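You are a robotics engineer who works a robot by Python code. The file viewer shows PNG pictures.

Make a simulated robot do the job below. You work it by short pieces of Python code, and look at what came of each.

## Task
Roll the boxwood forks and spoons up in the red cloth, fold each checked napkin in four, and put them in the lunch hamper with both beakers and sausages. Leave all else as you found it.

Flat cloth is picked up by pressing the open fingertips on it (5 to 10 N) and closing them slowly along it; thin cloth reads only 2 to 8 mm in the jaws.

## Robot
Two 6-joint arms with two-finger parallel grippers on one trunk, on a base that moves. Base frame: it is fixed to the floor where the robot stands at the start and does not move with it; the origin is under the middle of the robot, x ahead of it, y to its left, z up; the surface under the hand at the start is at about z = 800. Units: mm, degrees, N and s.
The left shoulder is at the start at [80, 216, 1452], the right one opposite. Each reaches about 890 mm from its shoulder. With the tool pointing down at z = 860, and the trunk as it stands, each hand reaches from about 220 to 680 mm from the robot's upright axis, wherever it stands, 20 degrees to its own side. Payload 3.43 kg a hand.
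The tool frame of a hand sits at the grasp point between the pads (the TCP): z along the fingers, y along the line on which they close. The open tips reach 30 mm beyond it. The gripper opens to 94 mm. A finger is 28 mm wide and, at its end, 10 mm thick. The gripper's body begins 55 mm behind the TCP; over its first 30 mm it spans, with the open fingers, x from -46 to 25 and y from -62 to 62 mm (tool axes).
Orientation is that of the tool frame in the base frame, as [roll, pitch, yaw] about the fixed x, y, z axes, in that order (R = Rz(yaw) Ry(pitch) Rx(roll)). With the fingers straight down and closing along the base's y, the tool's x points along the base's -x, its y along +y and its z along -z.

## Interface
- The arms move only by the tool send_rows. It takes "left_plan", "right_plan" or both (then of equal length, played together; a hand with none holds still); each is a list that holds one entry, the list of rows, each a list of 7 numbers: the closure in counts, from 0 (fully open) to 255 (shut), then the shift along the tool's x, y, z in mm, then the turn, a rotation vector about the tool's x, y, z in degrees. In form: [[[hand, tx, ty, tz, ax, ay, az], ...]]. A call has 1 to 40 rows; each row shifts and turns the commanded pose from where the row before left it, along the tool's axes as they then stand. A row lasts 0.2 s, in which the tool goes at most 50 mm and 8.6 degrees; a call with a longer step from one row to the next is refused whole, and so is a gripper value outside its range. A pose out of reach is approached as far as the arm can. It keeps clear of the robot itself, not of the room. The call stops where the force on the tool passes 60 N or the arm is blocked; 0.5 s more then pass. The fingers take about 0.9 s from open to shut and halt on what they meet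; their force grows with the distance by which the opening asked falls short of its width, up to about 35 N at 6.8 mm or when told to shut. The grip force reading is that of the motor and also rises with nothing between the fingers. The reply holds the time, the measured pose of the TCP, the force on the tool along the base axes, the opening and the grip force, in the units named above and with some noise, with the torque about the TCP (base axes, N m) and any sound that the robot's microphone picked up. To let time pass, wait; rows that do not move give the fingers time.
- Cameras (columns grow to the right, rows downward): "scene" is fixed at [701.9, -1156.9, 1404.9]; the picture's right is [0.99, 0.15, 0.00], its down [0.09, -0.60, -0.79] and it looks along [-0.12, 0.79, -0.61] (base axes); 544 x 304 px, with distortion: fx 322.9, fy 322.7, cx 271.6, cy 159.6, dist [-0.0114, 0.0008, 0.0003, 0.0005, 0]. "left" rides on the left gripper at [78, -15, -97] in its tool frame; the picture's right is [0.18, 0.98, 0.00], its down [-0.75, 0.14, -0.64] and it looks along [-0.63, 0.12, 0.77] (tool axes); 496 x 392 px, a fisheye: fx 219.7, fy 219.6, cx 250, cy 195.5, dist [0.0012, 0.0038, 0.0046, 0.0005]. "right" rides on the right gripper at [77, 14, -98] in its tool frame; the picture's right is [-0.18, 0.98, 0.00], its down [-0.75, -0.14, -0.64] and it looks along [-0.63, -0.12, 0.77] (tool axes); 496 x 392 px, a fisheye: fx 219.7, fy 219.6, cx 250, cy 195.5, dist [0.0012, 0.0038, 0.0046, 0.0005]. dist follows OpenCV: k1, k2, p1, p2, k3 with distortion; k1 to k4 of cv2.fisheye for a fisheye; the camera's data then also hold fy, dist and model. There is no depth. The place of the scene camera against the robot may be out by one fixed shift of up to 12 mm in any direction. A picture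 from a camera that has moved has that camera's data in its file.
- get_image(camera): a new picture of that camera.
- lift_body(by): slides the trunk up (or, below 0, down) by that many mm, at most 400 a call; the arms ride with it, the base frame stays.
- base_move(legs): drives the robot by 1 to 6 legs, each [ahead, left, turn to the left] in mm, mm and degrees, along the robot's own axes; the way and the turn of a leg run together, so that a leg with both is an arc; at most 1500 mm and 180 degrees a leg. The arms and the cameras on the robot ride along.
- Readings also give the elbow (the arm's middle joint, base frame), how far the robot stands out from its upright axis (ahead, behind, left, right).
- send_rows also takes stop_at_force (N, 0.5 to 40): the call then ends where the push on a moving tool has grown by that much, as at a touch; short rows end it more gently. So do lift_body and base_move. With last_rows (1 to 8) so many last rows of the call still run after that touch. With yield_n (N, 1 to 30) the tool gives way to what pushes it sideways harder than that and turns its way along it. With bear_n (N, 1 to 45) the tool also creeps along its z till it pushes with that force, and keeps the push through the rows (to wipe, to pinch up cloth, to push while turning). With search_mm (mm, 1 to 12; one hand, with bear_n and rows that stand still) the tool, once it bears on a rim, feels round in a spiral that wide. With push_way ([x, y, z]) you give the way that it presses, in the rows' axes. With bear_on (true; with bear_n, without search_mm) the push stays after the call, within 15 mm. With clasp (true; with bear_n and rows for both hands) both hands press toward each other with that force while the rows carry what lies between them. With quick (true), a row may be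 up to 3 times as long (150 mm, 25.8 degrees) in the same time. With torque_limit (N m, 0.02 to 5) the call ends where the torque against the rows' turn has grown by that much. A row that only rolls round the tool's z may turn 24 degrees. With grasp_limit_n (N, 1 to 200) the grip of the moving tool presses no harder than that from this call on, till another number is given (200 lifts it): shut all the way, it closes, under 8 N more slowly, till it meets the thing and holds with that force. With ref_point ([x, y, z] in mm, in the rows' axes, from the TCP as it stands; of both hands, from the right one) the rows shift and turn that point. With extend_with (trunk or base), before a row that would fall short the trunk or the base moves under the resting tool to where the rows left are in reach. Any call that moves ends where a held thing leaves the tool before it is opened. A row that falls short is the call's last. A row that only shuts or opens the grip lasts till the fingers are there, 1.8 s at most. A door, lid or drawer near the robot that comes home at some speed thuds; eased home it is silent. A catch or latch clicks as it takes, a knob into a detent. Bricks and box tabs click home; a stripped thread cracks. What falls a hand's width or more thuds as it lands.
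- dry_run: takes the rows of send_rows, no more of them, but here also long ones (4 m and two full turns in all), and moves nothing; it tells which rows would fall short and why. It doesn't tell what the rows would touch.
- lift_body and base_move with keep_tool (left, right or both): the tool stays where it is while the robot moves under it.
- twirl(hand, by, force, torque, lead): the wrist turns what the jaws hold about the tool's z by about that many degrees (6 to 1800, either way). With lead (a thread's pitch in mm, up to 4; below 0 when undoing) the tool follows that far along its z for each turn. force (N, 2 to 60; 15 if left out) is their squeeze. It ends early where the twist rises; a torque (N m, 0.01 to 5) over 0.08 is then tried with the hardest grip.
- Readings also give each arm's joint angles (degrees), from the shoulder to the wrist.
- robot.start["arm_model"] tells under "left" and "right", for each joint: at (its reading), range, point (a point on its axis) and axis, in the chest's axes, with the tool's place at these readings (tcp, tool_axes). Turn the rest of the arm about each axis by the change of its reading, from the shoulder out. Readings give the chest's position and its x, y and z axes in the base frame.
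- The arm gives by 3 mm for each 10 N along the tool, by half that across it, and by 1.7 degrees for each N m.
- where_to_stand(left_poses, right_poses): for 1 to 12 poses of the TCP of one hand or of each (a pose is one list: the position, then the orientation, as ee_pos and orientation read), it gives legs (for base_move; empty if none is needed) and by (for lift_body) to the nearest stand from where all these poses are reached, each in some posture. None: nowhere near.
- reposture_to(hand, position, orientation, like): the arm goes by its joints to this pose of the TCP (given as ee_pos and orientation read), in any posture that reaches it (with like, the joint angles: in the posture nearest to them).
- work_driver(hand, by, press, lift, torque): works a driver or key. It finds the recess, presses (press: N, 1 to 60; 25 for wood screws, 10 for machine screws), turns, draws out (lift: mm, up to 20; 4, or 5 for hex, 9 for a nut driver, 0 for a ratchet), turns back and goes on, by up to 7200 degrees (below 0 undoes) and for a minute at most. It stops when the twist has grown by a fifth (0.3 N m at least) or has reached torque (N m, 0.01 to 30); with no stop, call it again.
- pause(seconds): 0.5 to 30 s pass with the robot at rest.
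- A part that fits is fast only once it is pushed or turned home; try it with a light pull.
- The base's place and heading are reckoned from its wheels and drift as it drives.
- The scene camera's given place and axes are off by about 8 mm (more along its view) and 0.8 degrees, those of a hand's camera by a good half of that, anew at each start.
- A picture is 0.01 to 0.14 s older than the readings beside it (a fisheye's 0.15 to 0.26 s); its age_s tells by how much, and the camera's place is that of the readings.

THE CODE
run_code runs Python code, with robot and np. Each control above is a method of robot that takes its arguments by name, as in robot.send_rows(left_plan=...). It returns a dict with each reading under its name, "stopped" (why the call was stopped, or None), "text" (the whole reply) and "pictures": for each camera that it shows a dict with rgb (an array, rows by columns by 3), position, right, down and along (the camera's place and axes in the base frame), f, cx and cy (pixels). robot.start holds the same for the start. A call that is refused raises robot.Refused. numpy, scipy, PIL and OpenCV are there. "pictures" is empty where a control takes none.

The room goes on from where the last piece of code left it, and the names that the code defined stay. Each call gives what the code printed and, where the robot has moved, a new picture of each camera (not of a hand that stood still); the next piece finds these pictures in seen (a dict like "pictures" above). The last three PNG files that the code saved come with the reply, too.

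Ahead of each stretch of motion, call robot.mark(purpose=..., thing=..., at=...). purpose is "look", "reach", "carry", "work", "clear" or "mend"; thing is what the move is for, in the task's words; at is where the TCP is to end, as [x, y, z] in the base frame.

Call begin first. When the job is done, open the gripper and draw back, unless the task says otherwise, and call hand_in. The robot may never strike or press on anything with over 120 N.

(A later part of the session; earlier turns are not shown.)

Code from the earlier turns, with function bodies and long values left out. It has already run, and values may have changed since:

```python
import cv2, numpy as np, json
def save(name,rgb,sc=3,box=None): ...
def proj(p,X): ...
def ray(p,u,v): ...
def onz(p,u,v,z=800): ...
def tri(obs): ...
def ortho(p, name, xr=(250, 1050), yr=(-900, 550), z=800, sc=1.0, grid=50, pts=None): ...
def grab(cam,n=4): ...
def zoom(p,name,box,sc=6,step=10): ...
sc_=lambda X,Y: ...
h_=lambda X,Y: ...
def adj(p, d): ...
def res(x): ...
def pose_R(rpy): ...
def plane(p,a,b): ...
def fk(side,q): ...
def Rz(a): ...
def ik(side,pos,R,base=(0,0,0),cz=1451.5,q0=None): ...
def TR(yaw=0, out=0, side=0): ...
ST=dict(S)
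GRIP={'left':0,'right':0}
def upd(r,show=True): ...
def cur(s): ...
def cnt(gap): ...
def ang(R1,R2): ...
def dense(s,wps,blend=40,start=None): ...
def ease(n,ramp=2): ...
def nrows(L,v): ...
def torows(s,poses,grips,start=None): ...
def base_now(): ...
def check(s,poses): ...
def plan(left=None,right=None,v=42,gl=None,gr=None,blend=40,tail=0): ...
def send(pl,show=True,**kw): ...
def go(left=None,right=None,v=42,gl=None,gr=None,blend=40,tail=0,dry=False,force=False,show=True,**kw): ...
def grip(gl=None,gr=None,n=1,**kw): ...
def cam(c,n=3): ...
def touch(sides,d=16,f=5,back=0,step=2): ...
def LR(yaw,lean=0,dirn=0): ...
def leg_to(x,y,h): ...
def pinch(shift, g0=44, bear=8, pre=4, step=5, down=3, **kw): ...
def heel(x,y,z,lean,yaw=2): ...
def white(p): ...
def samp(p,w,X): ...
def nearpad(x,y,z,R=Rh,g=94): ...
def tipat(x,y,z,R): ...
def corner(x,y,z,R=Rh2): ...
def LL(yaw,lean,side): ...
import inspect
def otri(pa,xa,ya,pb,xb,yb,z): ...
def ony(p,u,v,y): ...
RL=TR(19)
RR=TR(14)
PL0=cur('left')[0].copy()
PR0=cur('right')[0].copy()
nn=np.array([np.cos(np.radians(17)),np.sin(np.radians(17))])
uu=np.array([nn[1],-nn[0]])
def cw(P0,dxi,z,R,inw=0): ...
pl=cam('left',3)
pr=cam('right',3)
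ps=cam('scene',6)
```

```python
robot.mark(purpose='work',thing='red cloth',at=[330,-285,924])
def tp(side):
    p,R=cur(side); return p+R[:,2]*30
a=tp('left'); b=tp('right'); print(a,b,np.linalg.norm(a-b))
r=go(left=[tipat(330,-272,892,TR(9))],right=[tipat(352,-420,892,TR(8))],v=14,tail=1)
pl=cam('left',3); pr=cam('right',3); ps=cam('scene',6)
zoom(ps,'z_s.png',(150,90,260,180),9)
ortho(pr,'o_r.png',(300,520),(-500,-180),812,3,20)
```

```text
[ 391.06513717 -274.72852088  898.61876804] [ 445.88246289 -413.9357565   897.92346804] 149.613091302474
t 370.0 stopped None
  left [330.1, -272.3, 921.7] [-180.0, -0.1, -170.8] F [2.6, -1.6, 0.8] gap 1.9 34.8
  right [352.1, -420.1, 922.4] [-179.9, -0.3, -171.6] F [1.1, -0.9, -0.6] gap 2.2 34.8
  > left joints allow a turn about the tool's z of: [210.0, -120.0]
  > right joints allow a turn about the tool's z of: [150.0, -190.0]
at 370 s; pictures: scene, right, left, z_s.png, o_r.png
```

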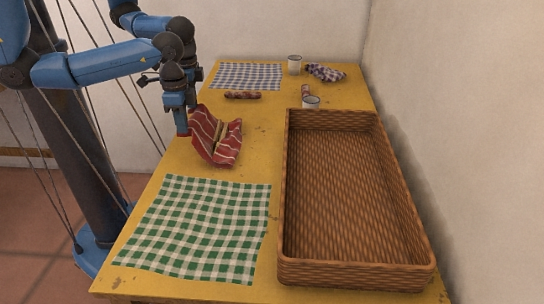

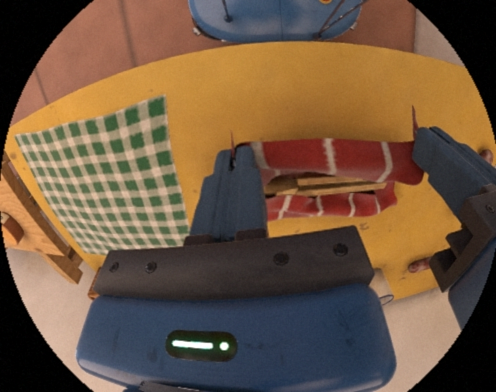

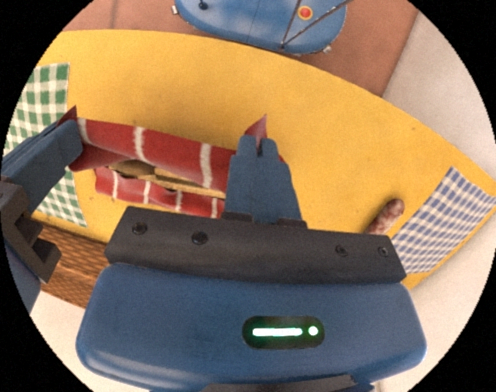

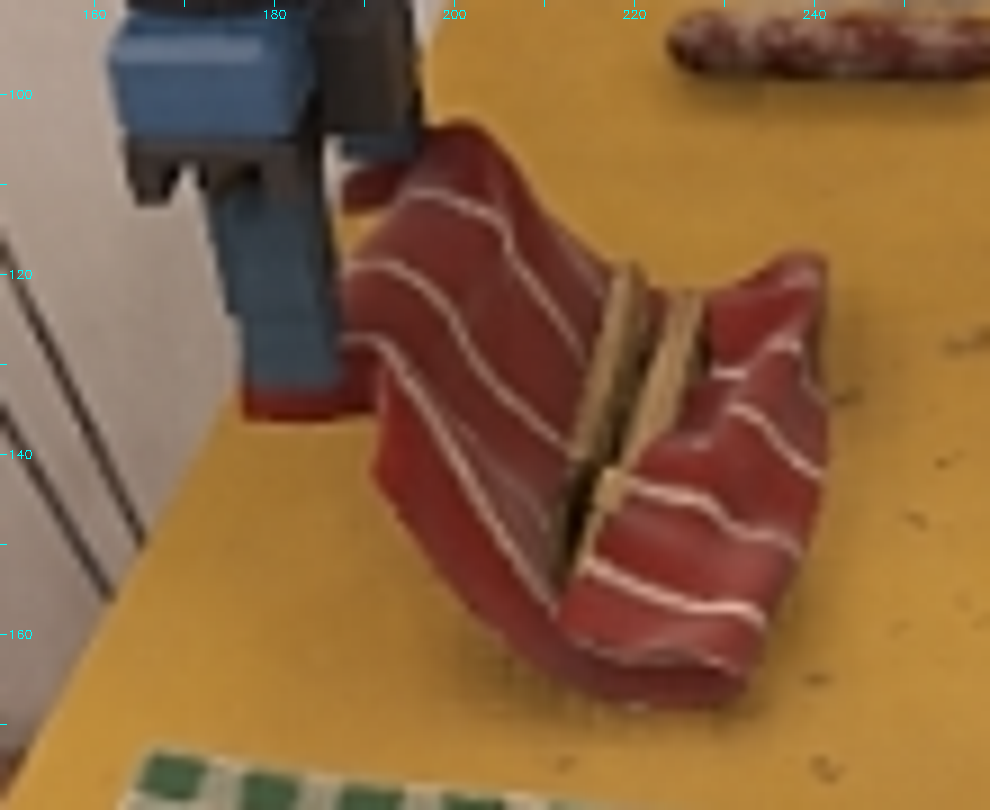

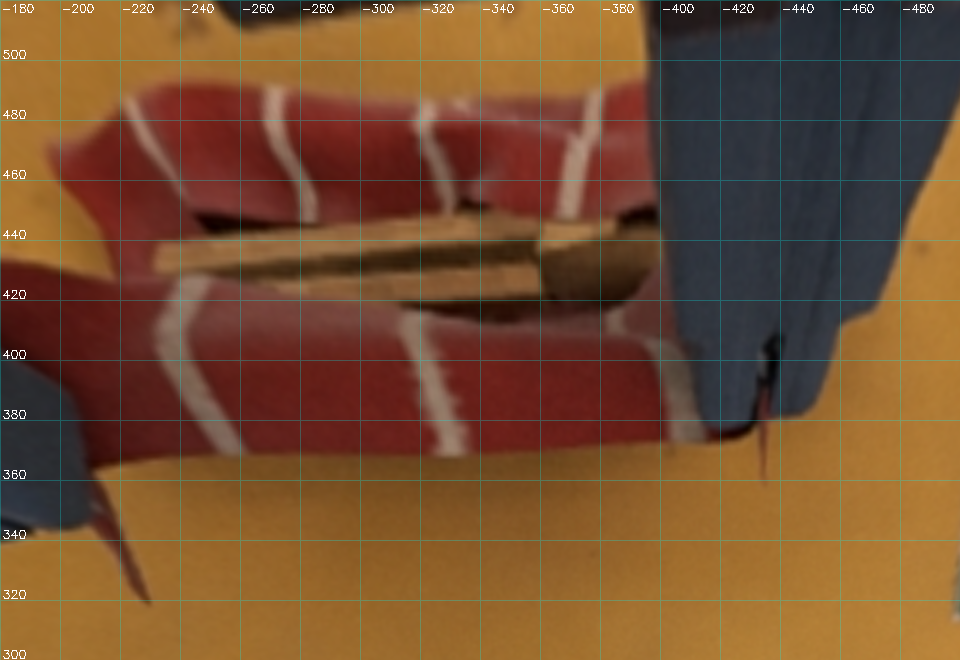

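```python
robot.mark(purpose='work',thing='red cloth',at=[508,-272,843])
path=[(365,906,0),(406,912,8),(454,901,20),(485,874,33),(494,845,42),(492,820,42)]
L=[tipat(x-5,-272,z,LR(5,l,185)) for x,z,l in path]; R=[tipat(x+6,-421,z,LR(5,l,185)) for x,z,l in path]
r=go(left=L,right=R,v=18,blend=18,tail=1)
pl=cam('left',3); pr=cam('right',3); ps=cam('scene',6)
zoom(ps,'z_s.png',(180,95,280,180),9)
zoom(pl,'z_l.png',(40,0,380,240),3)
zoom(pr,'z_r.png',(130,0,470,240),3)
```

```text
ik left worst 48.0 [-19.4  38.8   0.   23.   13.8 -91.7  18.9] elbow z 1114.0 rows 19
ik right worst 36.1 [ -9.6  37.8   0.   23.    5.3 -95.1   7.1] elbow z 1115.0 rows 19
Traceback (most recent call last):
  File "code123", line 4, in <module>
    r=go(left=L,right=R,v=18,blend=18,tail=1)
  File "code8", line 77, in go
    if bad and not force: raise Exception('ik trouble')
                          ^^^^^^^^^^^^^^^^^^^^^^^^^^^^^
Exception: ik trouble
at 370 s; pictures: none, as the robot has not moved
```

```python
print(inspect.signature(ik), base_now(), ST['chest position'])
b=base_now()
for cz in (1478,1430,1400,1370,1340):
    out=[]
    for side,P in (('left',L),('right',R)):
        for (p,Rm) in [cur(side),P[-1],(P[-1][0]+np.array([30,0,8]),P[-1][1])]:
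            res=ik(side,p,Rm,b,cz,np.array(ST[side+'_joint angles']))
            out.append((np.round(res[0][[3,5]]).tolist(),np.round(res[1],1)))
    print(cz,out)
```

```text
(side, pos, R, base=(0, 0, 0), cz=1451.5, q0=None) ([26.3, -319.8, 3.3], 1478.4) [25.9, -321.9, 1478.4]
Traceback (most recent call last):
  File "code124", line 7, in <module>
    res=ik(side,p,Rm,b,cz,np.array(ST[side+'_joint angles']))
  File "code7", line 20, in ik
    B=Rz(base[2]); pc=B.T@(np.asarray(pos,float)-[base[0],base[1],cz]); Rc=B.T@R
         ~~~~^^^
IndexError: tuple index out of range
at 370 s; pictures: none, as the robot has not moved
```

```python
b=base_now()[0]
res=ik('left',*cur('left'),b,1478,np.array(ST['left_joint angles'])); print(res)
for cz in (1478,1430,1400,1370,1340):
    out=[]
    for side,P in (('left',L),('right',R)):
        for (p,Rm) in [cur(side),P[-1],(P[-1][0]+np.array([30,0,8]),P[-1][1])]:
            res=ik(side,p,Rm,b,cz,np.array(ST[side+'_joint angles']))
            q=[x for x in res if np.size(x)==7][0]; e=[x for x in res if np.size(x)==1][0]
            out.append((int(q[3]),int(q[5]),round(float(e),1)))
    print(cz,out)
```

```text
(array([-3.930e+01, -1.000e+01,  0.000e+00,  1.088e+02,  1.000e-01,
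       -9.880e+01,  4.530e+01]), 0.0, array([  72.,  -84., 1115.]))
1478 [(108, -98, 0.0), (23, -91, 47.8), (23, -91, 59.9), (113, -98, 0.0), (23, -95, 35.9), (23, -94, 47.9)]
1430 [(116, -107, 0.0), (23, -99, 26.7), (23, -98, 39.7), (121, -107, 0.0), (23, -102, 14.4), (23, -102, 27.3)]
1400 [(121, -113, 0.0), (23, -103, 14.3), (23, -102, 27.8), (126, -113, 0.0), (23, -107, 1.7), (23, -106, 15.2)]
1370 [(126, -114, 13.8), (23, -107, 2.5), (23, -107, 16.6), (131, -114, 13.1), (29, -114, 7.5), (23, -110, 3.6)]
1340 [(130, -114, 29.7), (28, -114, 6.5), (23, -111, 6.0), (136, -114, 28.8), (23, -114, 24.1), (23, -114, 9.1)]
at 370 s; pictures: none, as the robot has not moved
```

```python
def chk(side,poses,b,cz):
    out=[]; q=np.array(ST[side+'_joint angles'])
    for (p,Rm) in poses:
        q,e,_=ik(side,p,Rm,b,cz,q); out.append((int(q[3]),int(q[5]),round(float(e),1)))
    return out
for bx in (100,115,125):
  for cz in (1478,1450):
    print(bx,cz,[chk(side,[cur(side),P[1],P[-1],(P[-1][0]+np.array([30,0,8]),P[-1][1])],[bx,-315,3.3],cz) for side,P in (('left',L),('right',R))])
```

```text
100 1478 [[(115, -97, 0.0), (108, -108, 0.0), (23, -95, 12.0), (23, -95, 22.8)], [(121, -95, 0.0), (114, -109, 0.0), (25, -99, 0.0), (23, -98, 9.6)]]
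100 1450 [[(120, -102, 0.0), (112, -113, 0.0), (26, -100, 0.0), (23, -99, 9.9)], [(126, -100, 0.0), (119, -114, 1.3), (43, -110, 0.0), (30, -106, 0.0)]]
115 1478 [[(116, -97, 0.0), (109, -108, 0.0), (23, -95, 4.9), (23, -95, 15.4)], [(122, -94, 0.0), (116, -108, 0.0), (36, -104, 0.0), (23, -99, 2.2)]]
115 1450 [[(121, -102, 0.0), (114, -113, 0.0), (36, -105, 0.0), (23, -100, 2.3)], [(127, -99, 0.0), (120, -114, 0.1), (49, -113, 0.0), (39, -110, 0.0)]]
125 1478 [[(117, -96, 0.0), (111, -108, 0.0), (23, -96, 0.2), (23, -96, 10.5)], [(123, -93, 0.0), (117, -108, 0.0), (41, -106, 0.0), (28, -102, 0.0)]]
125 1450 [[(122, -101, 0.0), (115, -113, 0.0), (41, -107, 0.0), (28, -102, 0.0)], [(128, -98, 0.0), (122, -113, 0.0), (52, -114, 1.1), (44, -112, 0.0)]]
at 370 s; pictures: none, as the robot has not moved
```

```python
robot.mark(purpose='work',thing='red cloth',at=[508,-272,843])
r=go(left=L[:2],right=R[:2],v=18,blend=18)
upd(robot.base_move(legs=[leg_to(120,-316,3.3)],keep_tool='both'))
print(base_now(),cur('left')[0],cur('right')[0])
cz=ST['chest position'][2]
if cz>1462: upd(robot.lift_body(by=1456-cz,keep_tool='both'))
r=go(left=L[2:],right=R[2:],v=18,blend=18,tail=1)
pl=cam('left',3); pr=cam('right',3); ps=cam('scene',6)
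zoom(ps,'z_s.png',(180,95,280,180),9)
zoom(pl,'z_l.png',(40,0,380,240),3)
zoom(pr,'z_r.png',(130,0,470,240),3)
```

```text
t 371.9 stopped None
  left [404.9, -271.5, 941.3] [-179.9, -7.8, -175.3] F [0.3, -1.0, 0.8] gap 1.9 35.3
  right [416.4, -421.2, 941.8] [-180.0, -7.7, -175.1] F [-0.2, -1.9, -1.6] gap 2.2 35.1
  > left joints allow a turn about the tool's z of: [200.0, -140.0]
  > right joints allow a turn about the tool's z of: [150.0, -180.0]
t 374.6 stopped None
  left [402.2, -272.7, 942.0] [-179.9, -7.7, -175.3] F [3.0, -1.9, 0.0] gap 1.9 35.4
  right [413.7, -422.3, 941.5] [180.0, -7.6, -175.1] F [-0.8, -0.9, 0.0] gap 2.2 35.0
([120.7, -323.0, 3.3], 1478.4) [ 402.2 -272.7  942. ] [ 413.7 -422.3  941.5]
t 375.7 stopped None
  left [402.2, -272.9, 942.5] [-179.9, -7.8, -175.2] F [2.0, -2.0, 0.6] gap 1.9 34.7
  right [414.0, -421.9, 941.8] [180.0, -7.6, -175.1] F [-1.2, -1.8, -0.4] gap 2.2 35.3
ik left worst 17.8 [ -22.1   28.4    0.    38.    16.3 -105.3   22.6] elbow z 1093.0 rows 15
ik right worst 32.6 [ -12.6   22.5    0.    48.     7.9 -111.8   11.1] elbow z 1092.0 rows 15
Traceback (most recent call last):
  File "code127", line 7, in <module>
    r=go(left=L[2:],right=R[2:],v=18,blend=18,tail=1)
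  File "code8", line 77, in go
    if bad and not force: raise Exception('ik trouble')
                          ^^^^^^^^^^^^^^^^^^^^^^^^^^^^^
Exception: ik trouble
at 376 s; pictures: scene, right, left
```

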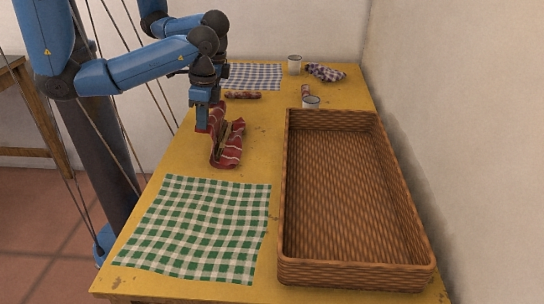

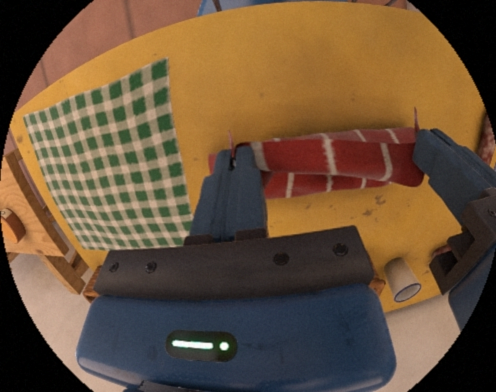

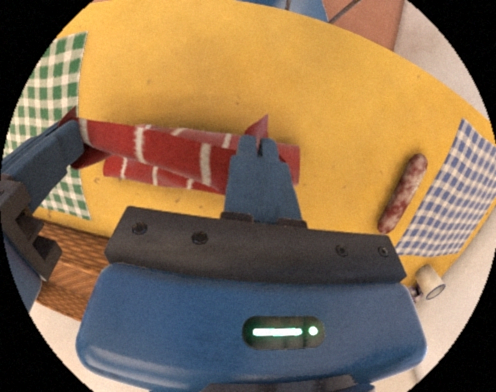

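```python
b,cz=base_now()
for x,z in [(454,901),(485,874),(494,845),(492,820),(520,826)]:
    print(x,z,[(l,chk('left',[tipat(x-5,-272,z,LR(5,l,185))],b,cz)[0],chk('right',[tipat(x+6,-421,z,LR(5,l,185))],b,cz)[0]) for l in (10,15,20,25,30,35,40) if chk('right',[tipat(x+6,-421,z,LR(5,l,185))],b,cz)[0][2]<1][-1:])
ps=cam('scene',6)
zoom(ps,'z_s.png',(180,90,280,180),9)
```

```text
454 901 [(10, (105, -111, 0.0), (110, -113, 0.0))]
485 874 [(15, (91, -109, 0.0), (97, -112, 0.0))]
494 845 [(25, (74, -109, 0.0), (80, -112, 0.0))]
492 820 [(40, (43, -106, 0.0), (52, -112, 0.0))]
520 826 [(40, (31, -102, 0.0), (43, -109, 0.0))]
at 376 s; pictures: z_s.png
```

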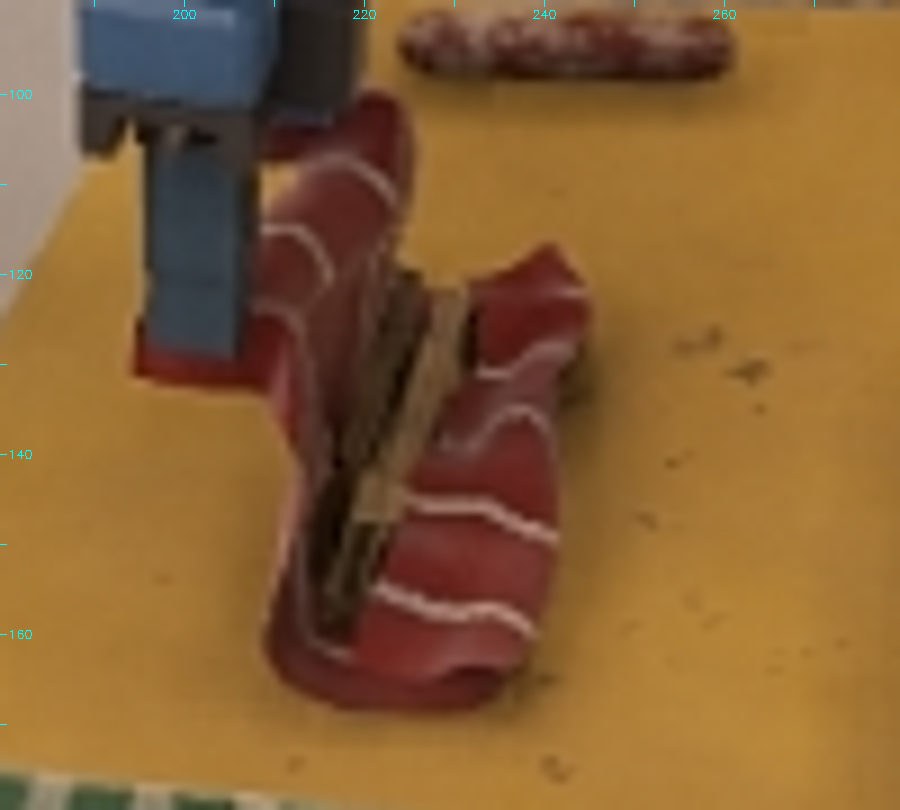

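```python
robot.mark(purpose='mend',thing='red cloth',at=[478,-290,885])
r=go(left=[tipat(360,-272,893,TR(5)),tipat(338,-272,862,TR(5))],right=[tipat(372,-421,895,LR(5,8,95)),tipat(356,-421,876,LR(5,18,95))],v=16,blend=15)
r=grip(gl=cnt(36))
r=go(left=[tipat(345,-262,895,TR(-5)),tipat(420,-270,895,TR(-50)),tipat(478,-285,868,LR(-84,12,186))],v=34,blend=25,gl=cnt(42))
pl=cam('left',3); pr=cam('right',3); ps=cam('scene',6)
zoom(ps,'z_s.png',(160,90,280,180),8)
zoom(pl,'z_l.png',(100,20,380,240),4)
ortho(pr,'o_r.png',(280,520),(-500,-180),812,3,20)
```

```text
t 378.2 stopped None
  left [338.9, -271.7, 891.0] [-179.9, -0.3, -175.1] F [2.1, -0.9, 1.8] gap 1.9 34.5
  right [357.6, -430.3, 904.6] [161.8, -0.1, -174.9] F [2.3, -1.0, -0.4] gap 2.2 35.3
  > left joints allow a turn about the tool's z of: [220.0, -110.0]
  > right joints allow a turn about the tool's z of: [160.0, -180.0]
t 378.9 stopped None
  left [338.4, -271.6, 891.5] [-179.9, 0.2, -175.2] F [2.6, -0.1, 1.7] gap 35.8 0.0
  right [356.6, -430.5, 904.3] [161.9, -0.1, -174.9] F [1.9, -2.3, -0.5] gap 2.2 35.7
  > left joints allow a turn about the tool's z of: [220.0, -110.0]
t 382.9 stopped None
  left [484.4, -283.8, 897.1] [-167.8, 0.0, 96.2] F [2.5, -0.7, 0.9] gap 41.9 0.0
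  right [356.7, -430.5, 904.3] [161.9, -0.1, -174.9] F [1.9, -2.4, -0.5] gap 2.2 35.3
  > left joints allow a turn about the tool's z of: [110.0, -220.0]
at 383 s; pictures: scene, right, left, z_s.png, z_l.png, o_r.png
```

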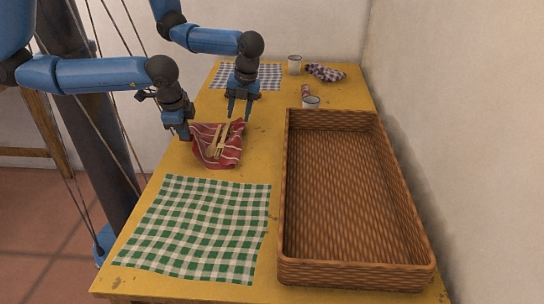

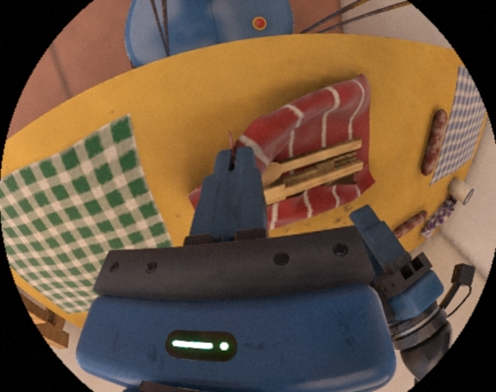

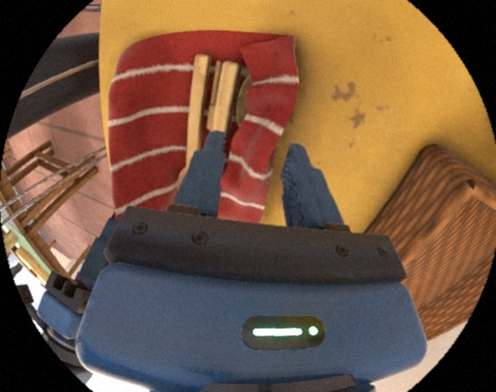

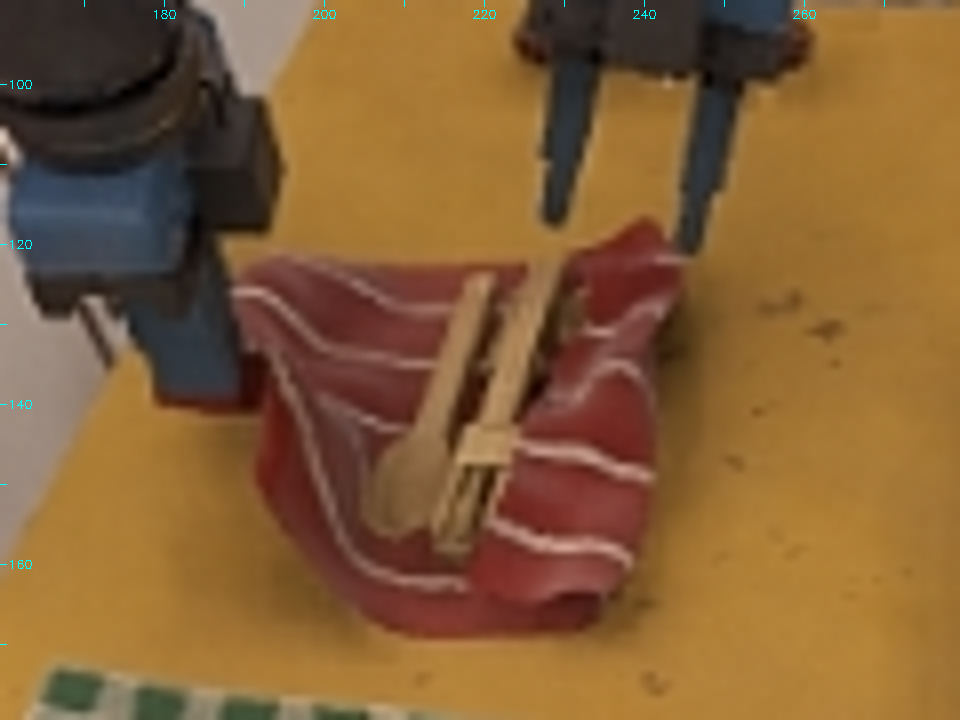

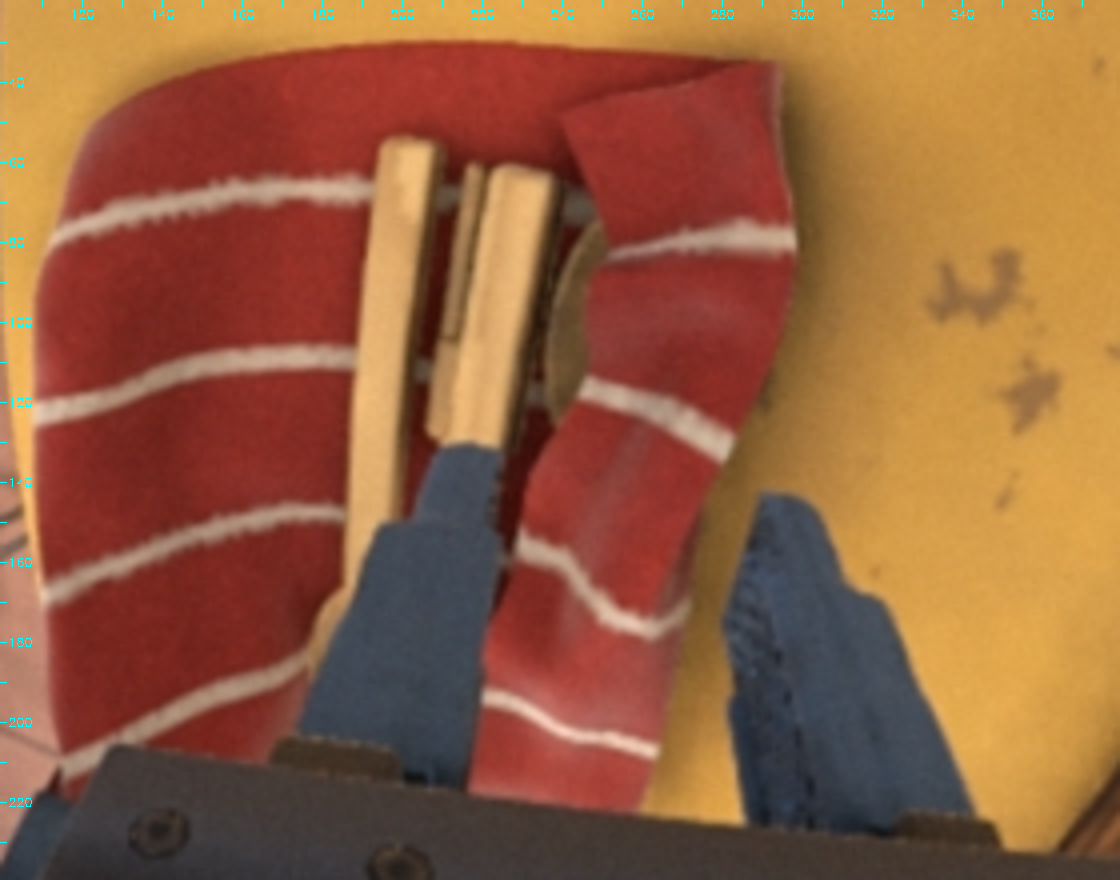

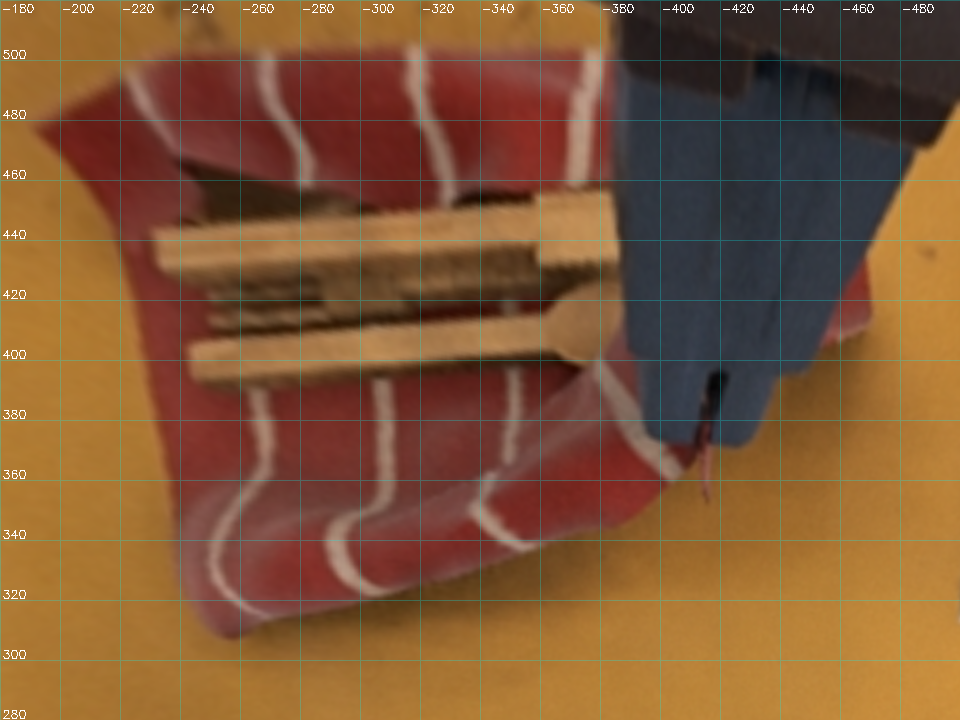

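```python
print('s3 top',tri([(pl,262,177),(ps,237.5,135)]))
print('s3 edge',tri([(pl,228.5,155),(ps,227.5,139.5)]))
print('s2 top',tri([(pl,282,132),(ps,243,127)]))
print('s2 edge',tri([(pl,245,116),(ps,232,131)]))
print('s4 edge',tri([(pl,221,193),(ps,223.5,145)]))
print('s4 fold',tri([(pl,264,207),(ps,241,149)]))
print('cornerL',tri([(pl,240.5,47),(ps,230,122)]))
print('fork1 end',tri([(pl,230,62),(ps,227.5,122)]),'spoon2 end',tri([(pl,202,55),(ps,219.5,124)]))
```

```text
s3 top (array([ 487.97859931, -325.58044512,  825.81014779]), [array([-1.2, -0.2]), array([0.4, 0. ])])
s3 edge (array([ 451.37666632, -326.71891575,  806.35677261]), [array([1.5, 0.2]), array([-0.5, -0.1])])
s2 top (array([ 492.11741734, -275.76576682,  825.24801165]), [array([2. , 0.3]), array([-0.5,  0. ])])
s2 edge (array([ 455.8098876 , -279.86535621,  809.21759042]), [array([0.9, 0.1]), array([-0.3, -0. ])])
s4 edge (array([ 453.30956647, -371.57433145,  815.49916244]), [array([-0.7, -0.1]), array([0.3, 0.1])])
s4 fold (array([ 506.46209985, -374.64550773,  808.11088332]), [array([1.2, 0.2]), array([-0.4, -0. ])])
cornerL (array([ 434.26687663, -221.11985434,  807.21460648]), [array([1. , 0.1]), array([-0.3, -0.1])])
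fork1 end (array([ 430.4722737 , -235.4413809 ,  815.20017299]), [array([0.1, 0. ]), array([-0., -0.])]) spoon2 end (array([ 401.32266888, -236.6543446 ,  805.62125288]), [array([0.5, 0.1]), array([-0.1, -0. ])])
at 383 s; pictures: none, as the robot has not moved
```

```python
robot.mark(purpose='mend',thing='red cloth',at=[318,-432,840])
r=go(left=[tipat(470,-255,868,TR(-45)),tipat(458,-226,855,TR(3))],right=[tipat(330,-428,845,LR(5,8,95)),tipat(318,-432,810,TR(5))],v=26,blend=15,gl=cnt(46))
r=grip(gr=cnt(46))
robot.mark(purpose='reach',thing='red cloth',at=[470,-442,885])
r=go(right=[tipat(322,-434,850,TR(5)),tipat(420,-440,870,TR(4)),tipat(470,-442,855,TR(3))],v=36,blend=25)
pl=cam('left',3); pr=cam('right',3); ps=cam('scene',6)
zoom(ps,'z_s.png',(160,100,280,180),8)
zoom(pl,'z_l.png',(140,20,380,220),4)
zoom(pr,'z_r.png',(130,20,370,220),4)
```

```text
t 387.4 stopped None
  left [457.6, -225.6, 885.1] [-179.9, 0.0, -176.8] F [2.4, -1.4, 1.2] gap 45.8 0.1
  right [319.9, -432.2, 844.6] [178.9, -0.2, -175.3] F [-0.2, -2.7, 1.9] gap 2.2 34.9
  > left joints allow a turn about the tool's z of: [200.0, -140.0]
  > right joints allow a turn about the tool's z of: [0.0, -200.0]
t 388.4 stopped None
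  left [457.8, -225.7, 885.0] [-179.9, 0.0, -176.9] F [2.2, -1.2, 1.2] gap 45.8 0.0
  right [320.1, -432.2, 844.1] [178.9, -0.2, -175.3] F [0.8, -3.1, 0.8] gap 46.1 0.1
  > right joints allow a turn about the tool's z of: [0.0, -200.0]
t 390.4 stopped None
  left [457.7, -225.8, 885.0] [-179.9, 0.0, -176.9] F [1.9, -1.2, 1.6] gap 45.8 0.0
  right [469.8, -441.6, 886.5] [179.9, 0.4, -176.7] F [-0.9, -3.0, 0.6] gap 46.1 0.0
  > right joints allow a turn about the tool's z of: [150.0, -180.0]
at 390 s; pictures: scene, right, left, z_s.png, z_l.png, z_r.png
```

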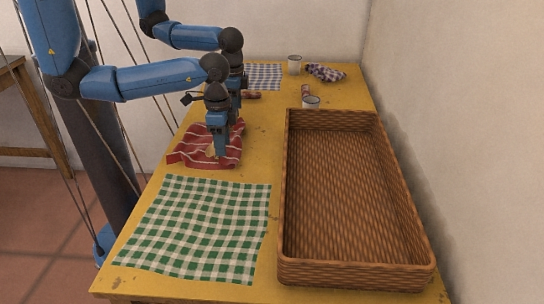

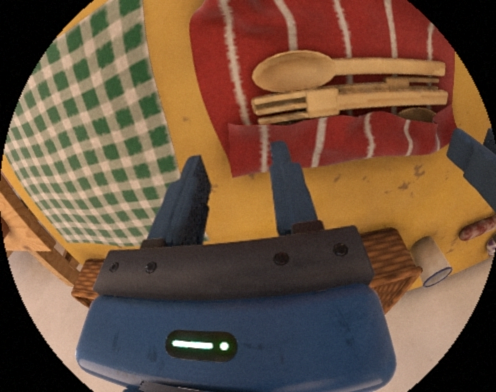

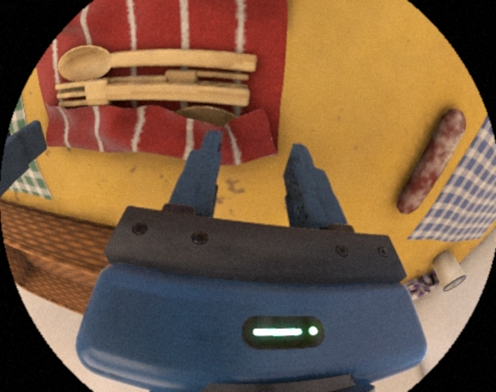

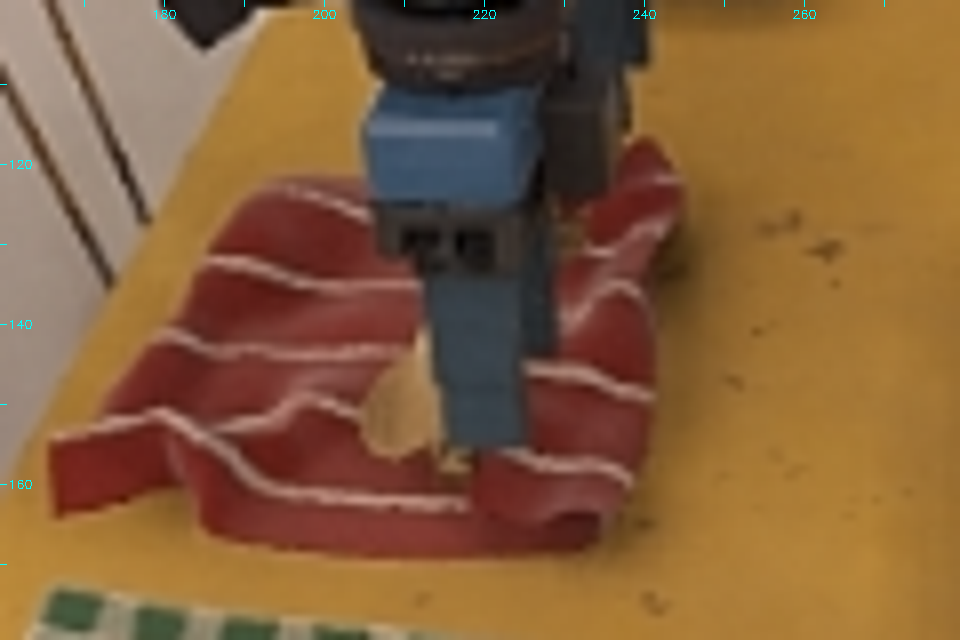

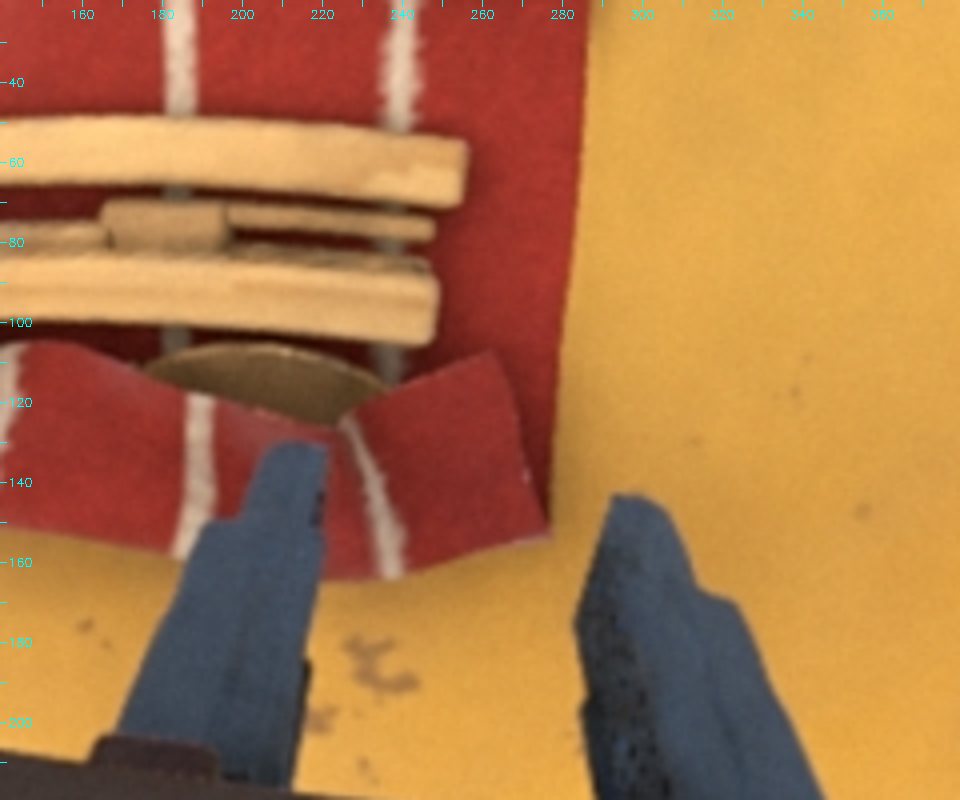

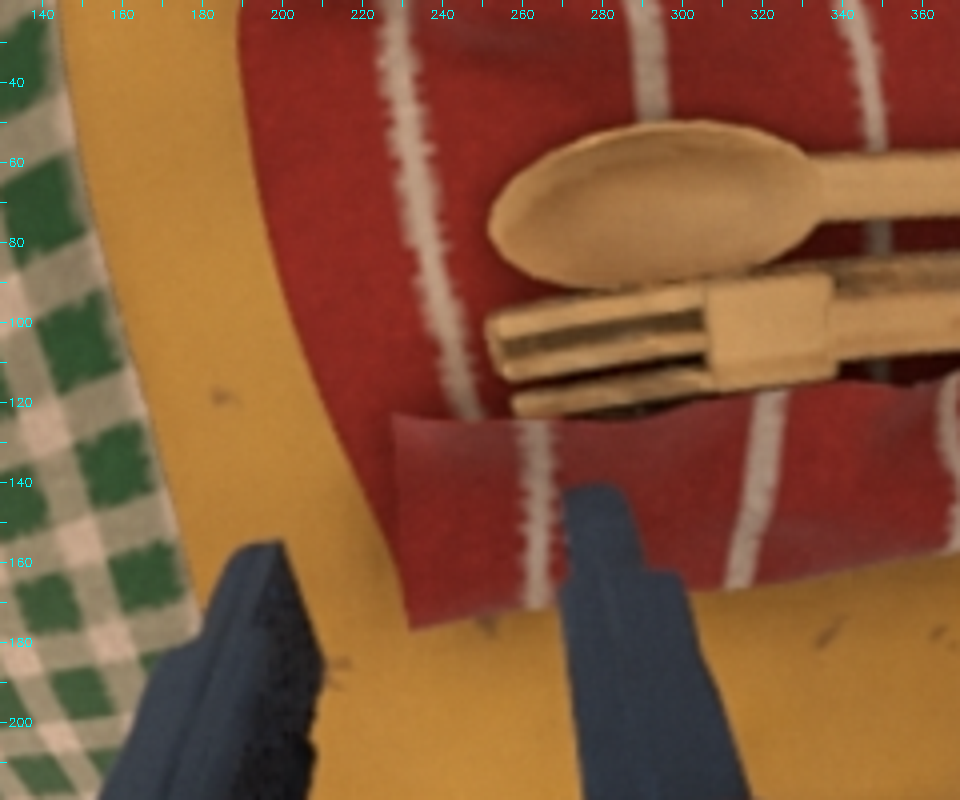

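```python
print('R corner',tri([(pr,227.5,122.5),(ps,218.5,162.5)]))
print('R foldend',tri([(pr,232,177),(ps,234.5,164.5)]))
print('R s5 edge',tri([(pr,263,125),(ps,221.5,155.5)]))
print('R s5 fold',tri([(pr,263,171),(ps,238.5,160)]))
print('R fork2 end',tri([(pr,252,104),(ps,216,158)]))
print('L foldend',tri([(pl,277,153.5),(ps,240,116.5)]))
print('L s1 top',tri([(pl,237.5,163.5),(ps,244.5,122.5)]))
for z in (806,812,820): print(z,'Lcorner',onz(pl,262,107,z),'s1edge',onz(pl,226,125,z),'bowl tip',onz(pl,240,118,z),'bottom edge',onz(pl,279,115,z))
for z in (803,): print('R bottom edge',onz(pr,213,125,z),onz(pr,225,150,z))
```

```text
R corner (array([ 456.58748929, -452.19117719,  809.10626333]), [array([1.2, 1.6]), array([-0.6,  0.3])])
R foldend (array([ 508.18719725, -458.22922672,  813.8088441 ]), [array([-0.6, -0.6]), array([ 0.2, -0.2])])
R s5 edge (array([ 459.51157478, -423.1093921 ,  813.88779408]), [array([0.3, 0.4]), array([-0.1,  0.1])])
R s5 fold (array([ 511.45378265, -427.39667248,  805.94585982]), [array([0.2, 0.3]), array([-0.1,  0.1])])
R fork2 end (array([ 442.93172533, -429.72491638,  807.31423148]), [array([1. , 1.3]), array([-0.4,  0.2])])
L foldend (array([ 467.27336596, -204.18801382,  821.52823361]), [array([0.2, 0.5]), array([-0.1,  0.1])])
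L s1 top (array([ 488.77437384, -234.06481411,  816.53531704]), [array([0.4, 1.1]), array([-0.3,  0.2])])
806 Lcorner [ 434.64896448 -225.49579831  806.        ] s1edge [ 457.57873682 -251.53206083  806.        ] bowl tip [ 448.60715568 -241.08500921  806.        ] bottom edge [ 437.95028811 -209.74908261  806.        ]
812 Lcorner [ 432.91426837 -226.23952438  812.        ] s1edge [ 455.07230713 -251.39950003  812.        ] bowl tip [ 446.4026771  -241.30405857  812.        ] bottom edge [ 436.10448134 -211.02278643  812.        ]
820 Lcorner [ 430.60134023 -227.23115913  820.        ] s1edge [ 451.73040087 -251.22275231  820.        ] bowl tip [ 443.46337234 -241.59612437  820.        ] bottom edge [ 433.64340563 -212.72105821  820.        ]
R bottom edge [ 457.60625288 -467.22390442  803.        ] [ 484.53197604 -461.13931367  803.        ]
at 390 s; pictures: none, as the robot has not moved
```

```python
RL=LR(30,10,-60); RR=LR(3,8,93)
robot.mark(purpose='reach',thing='red cloth',at=[452,-216,839])
r=go(left=[tipat(452,-219,835,RL),tipat(452,-219,810,RL)],right=[tipat(474,-450,835,RR),tipat(474,-450,809,RR)],v=16,blend=8,gl=cnt(40),gr=cnt(40),tail=1)
n=7
def rowsto(side,dv,n,g0):
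    p,Rm=cur(side); d=Rm.T@np.array(dv)/n
    return [[cnt(g0*(1-(i+1)/n)) if i<n-1 else 255,*d,0,0,0] for i in range(n)]+[[255,0,0,0,0,0,0]]*3
upd(robot.send_rows(left_plan=[rowsto('left',(5,-8.5,2),n,40)],right_plan=[rowsto('right',(-0.5,10,1.5),n,40)]))
GRIP['left']=GRIP['right']=255
pl=cam('left',3); pr=cam('right',3)
zoom(pl,'z_l.png',(140,20,380,220),4)
zoom(pr,'z_r.png',(130,20,370,220),4)
```

```text
t 393.5 stopped None
  left [449.5, -214.7, 839.5] [-170.4, 0.0, -150.2] F [1.5, 0.9, 1.3] gap 40.0 0.1
  right [473.9, -453.7, 837.9] [172.5, -0.1, -177.2] F [-1.0, -2.0, 1.6] gap 40.0 0.0
  > left joints allow a turn about the tool's z of: [220.0, -120.0]
  > right joints allow a turn about the tool's z of: [160.0, -180.0]
t 395.6 stopped None
  left [454.3, -222.7, 841.7] [-170.4, 0.0, -150.1] F [1.0, 1.4, 0.1] gap 1.6 34.5
  right [472.6, -444.8, 839.4] [172.5, -0.1, -177.2] F [0.7, -4.3, -0.5] gap 1.6 34.7
  > left joints allow a turn about the tool's z of: [220.0, -120.0]
  > right joints allow a turn about the tool's z of: [160.0, -180.0]
at 396 s; pictures: scene, right, left, z_l.png, z_r.png
```

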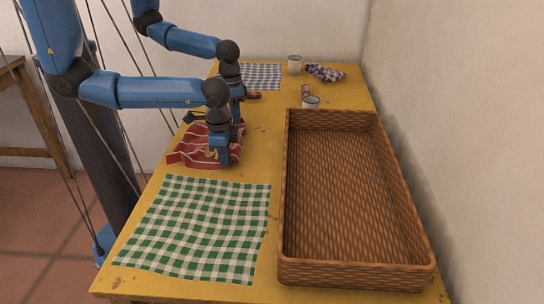

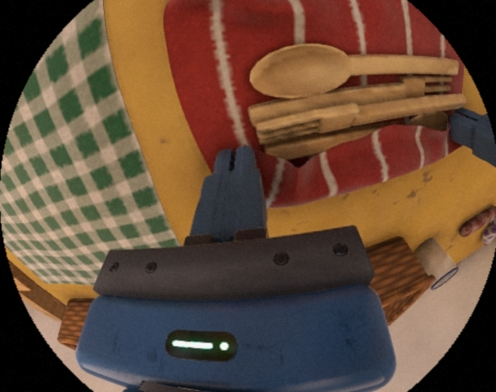

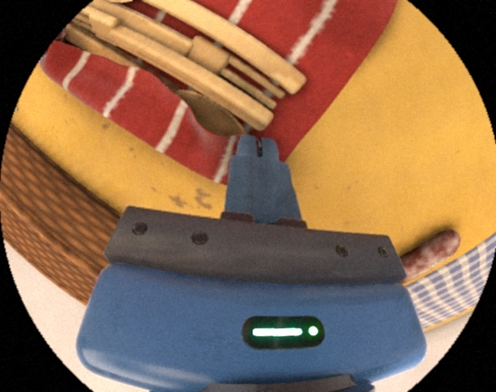

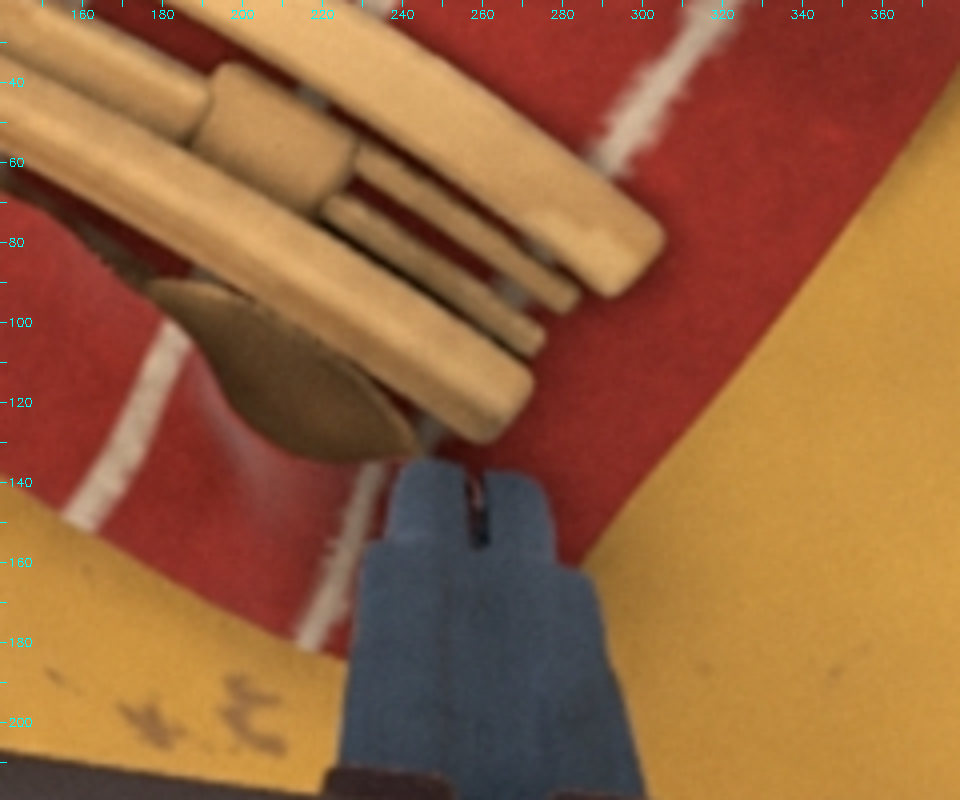

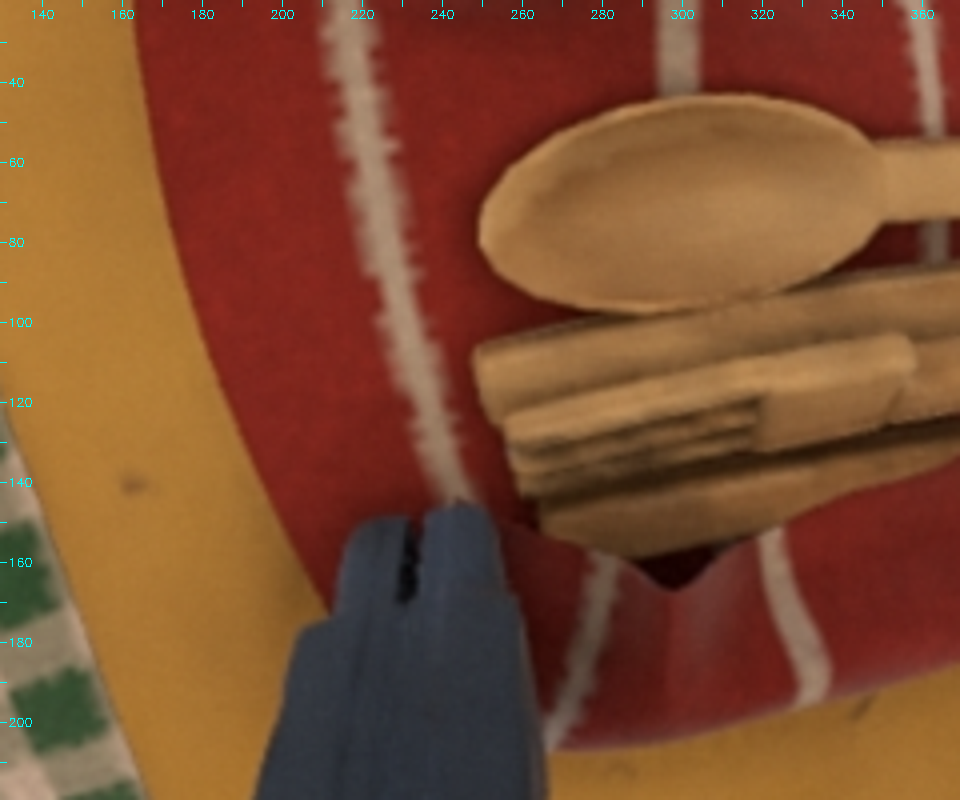

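```python
robot.mark(purpose='work',thing='red cloth',at=[580,-213,846])
r=go(left=[tipat(480,-222,832,LR(18,5,-60)),tipat(530,-216,824,TR(6)),tipat(580,-213,816,TR(4))],right=[tipat(492,-444,832,LR(3,4,93)),tipat(538,-446,824,TR(4)),tipat(586,-444,816,TR(4))],v=16,blend=20,tail=1)
pl=cam('left',3); pr=cam('right',3); ps=cam('scene',6)
zoom(ps,'z_s.png',(160,100,280,180),8)
ortho(ps,'o_s.png',(250,620),(-520,-170),803,2.6,20)
```

```text
t 398.7 stopped None
  left [580.3, -212.7, 845.7] [-179.7, 0.4, -176.0] F [-0.9, -0.2, 1.8] gap 1.6 35.2
  right [587.4, -443.9, 846.2] [179.7, -0.1, -175.8] F [-0.5, -2.4, 0.8] gap 1.6 35.2
  > left joints allow a turn about the tool's z of: [190.0, -150.0]
  > right joints allow a turn about the tool's z of: [160.0, -180.0]
at 399 s; pictures: scene, right, left, z_s.png, o_s.png
```

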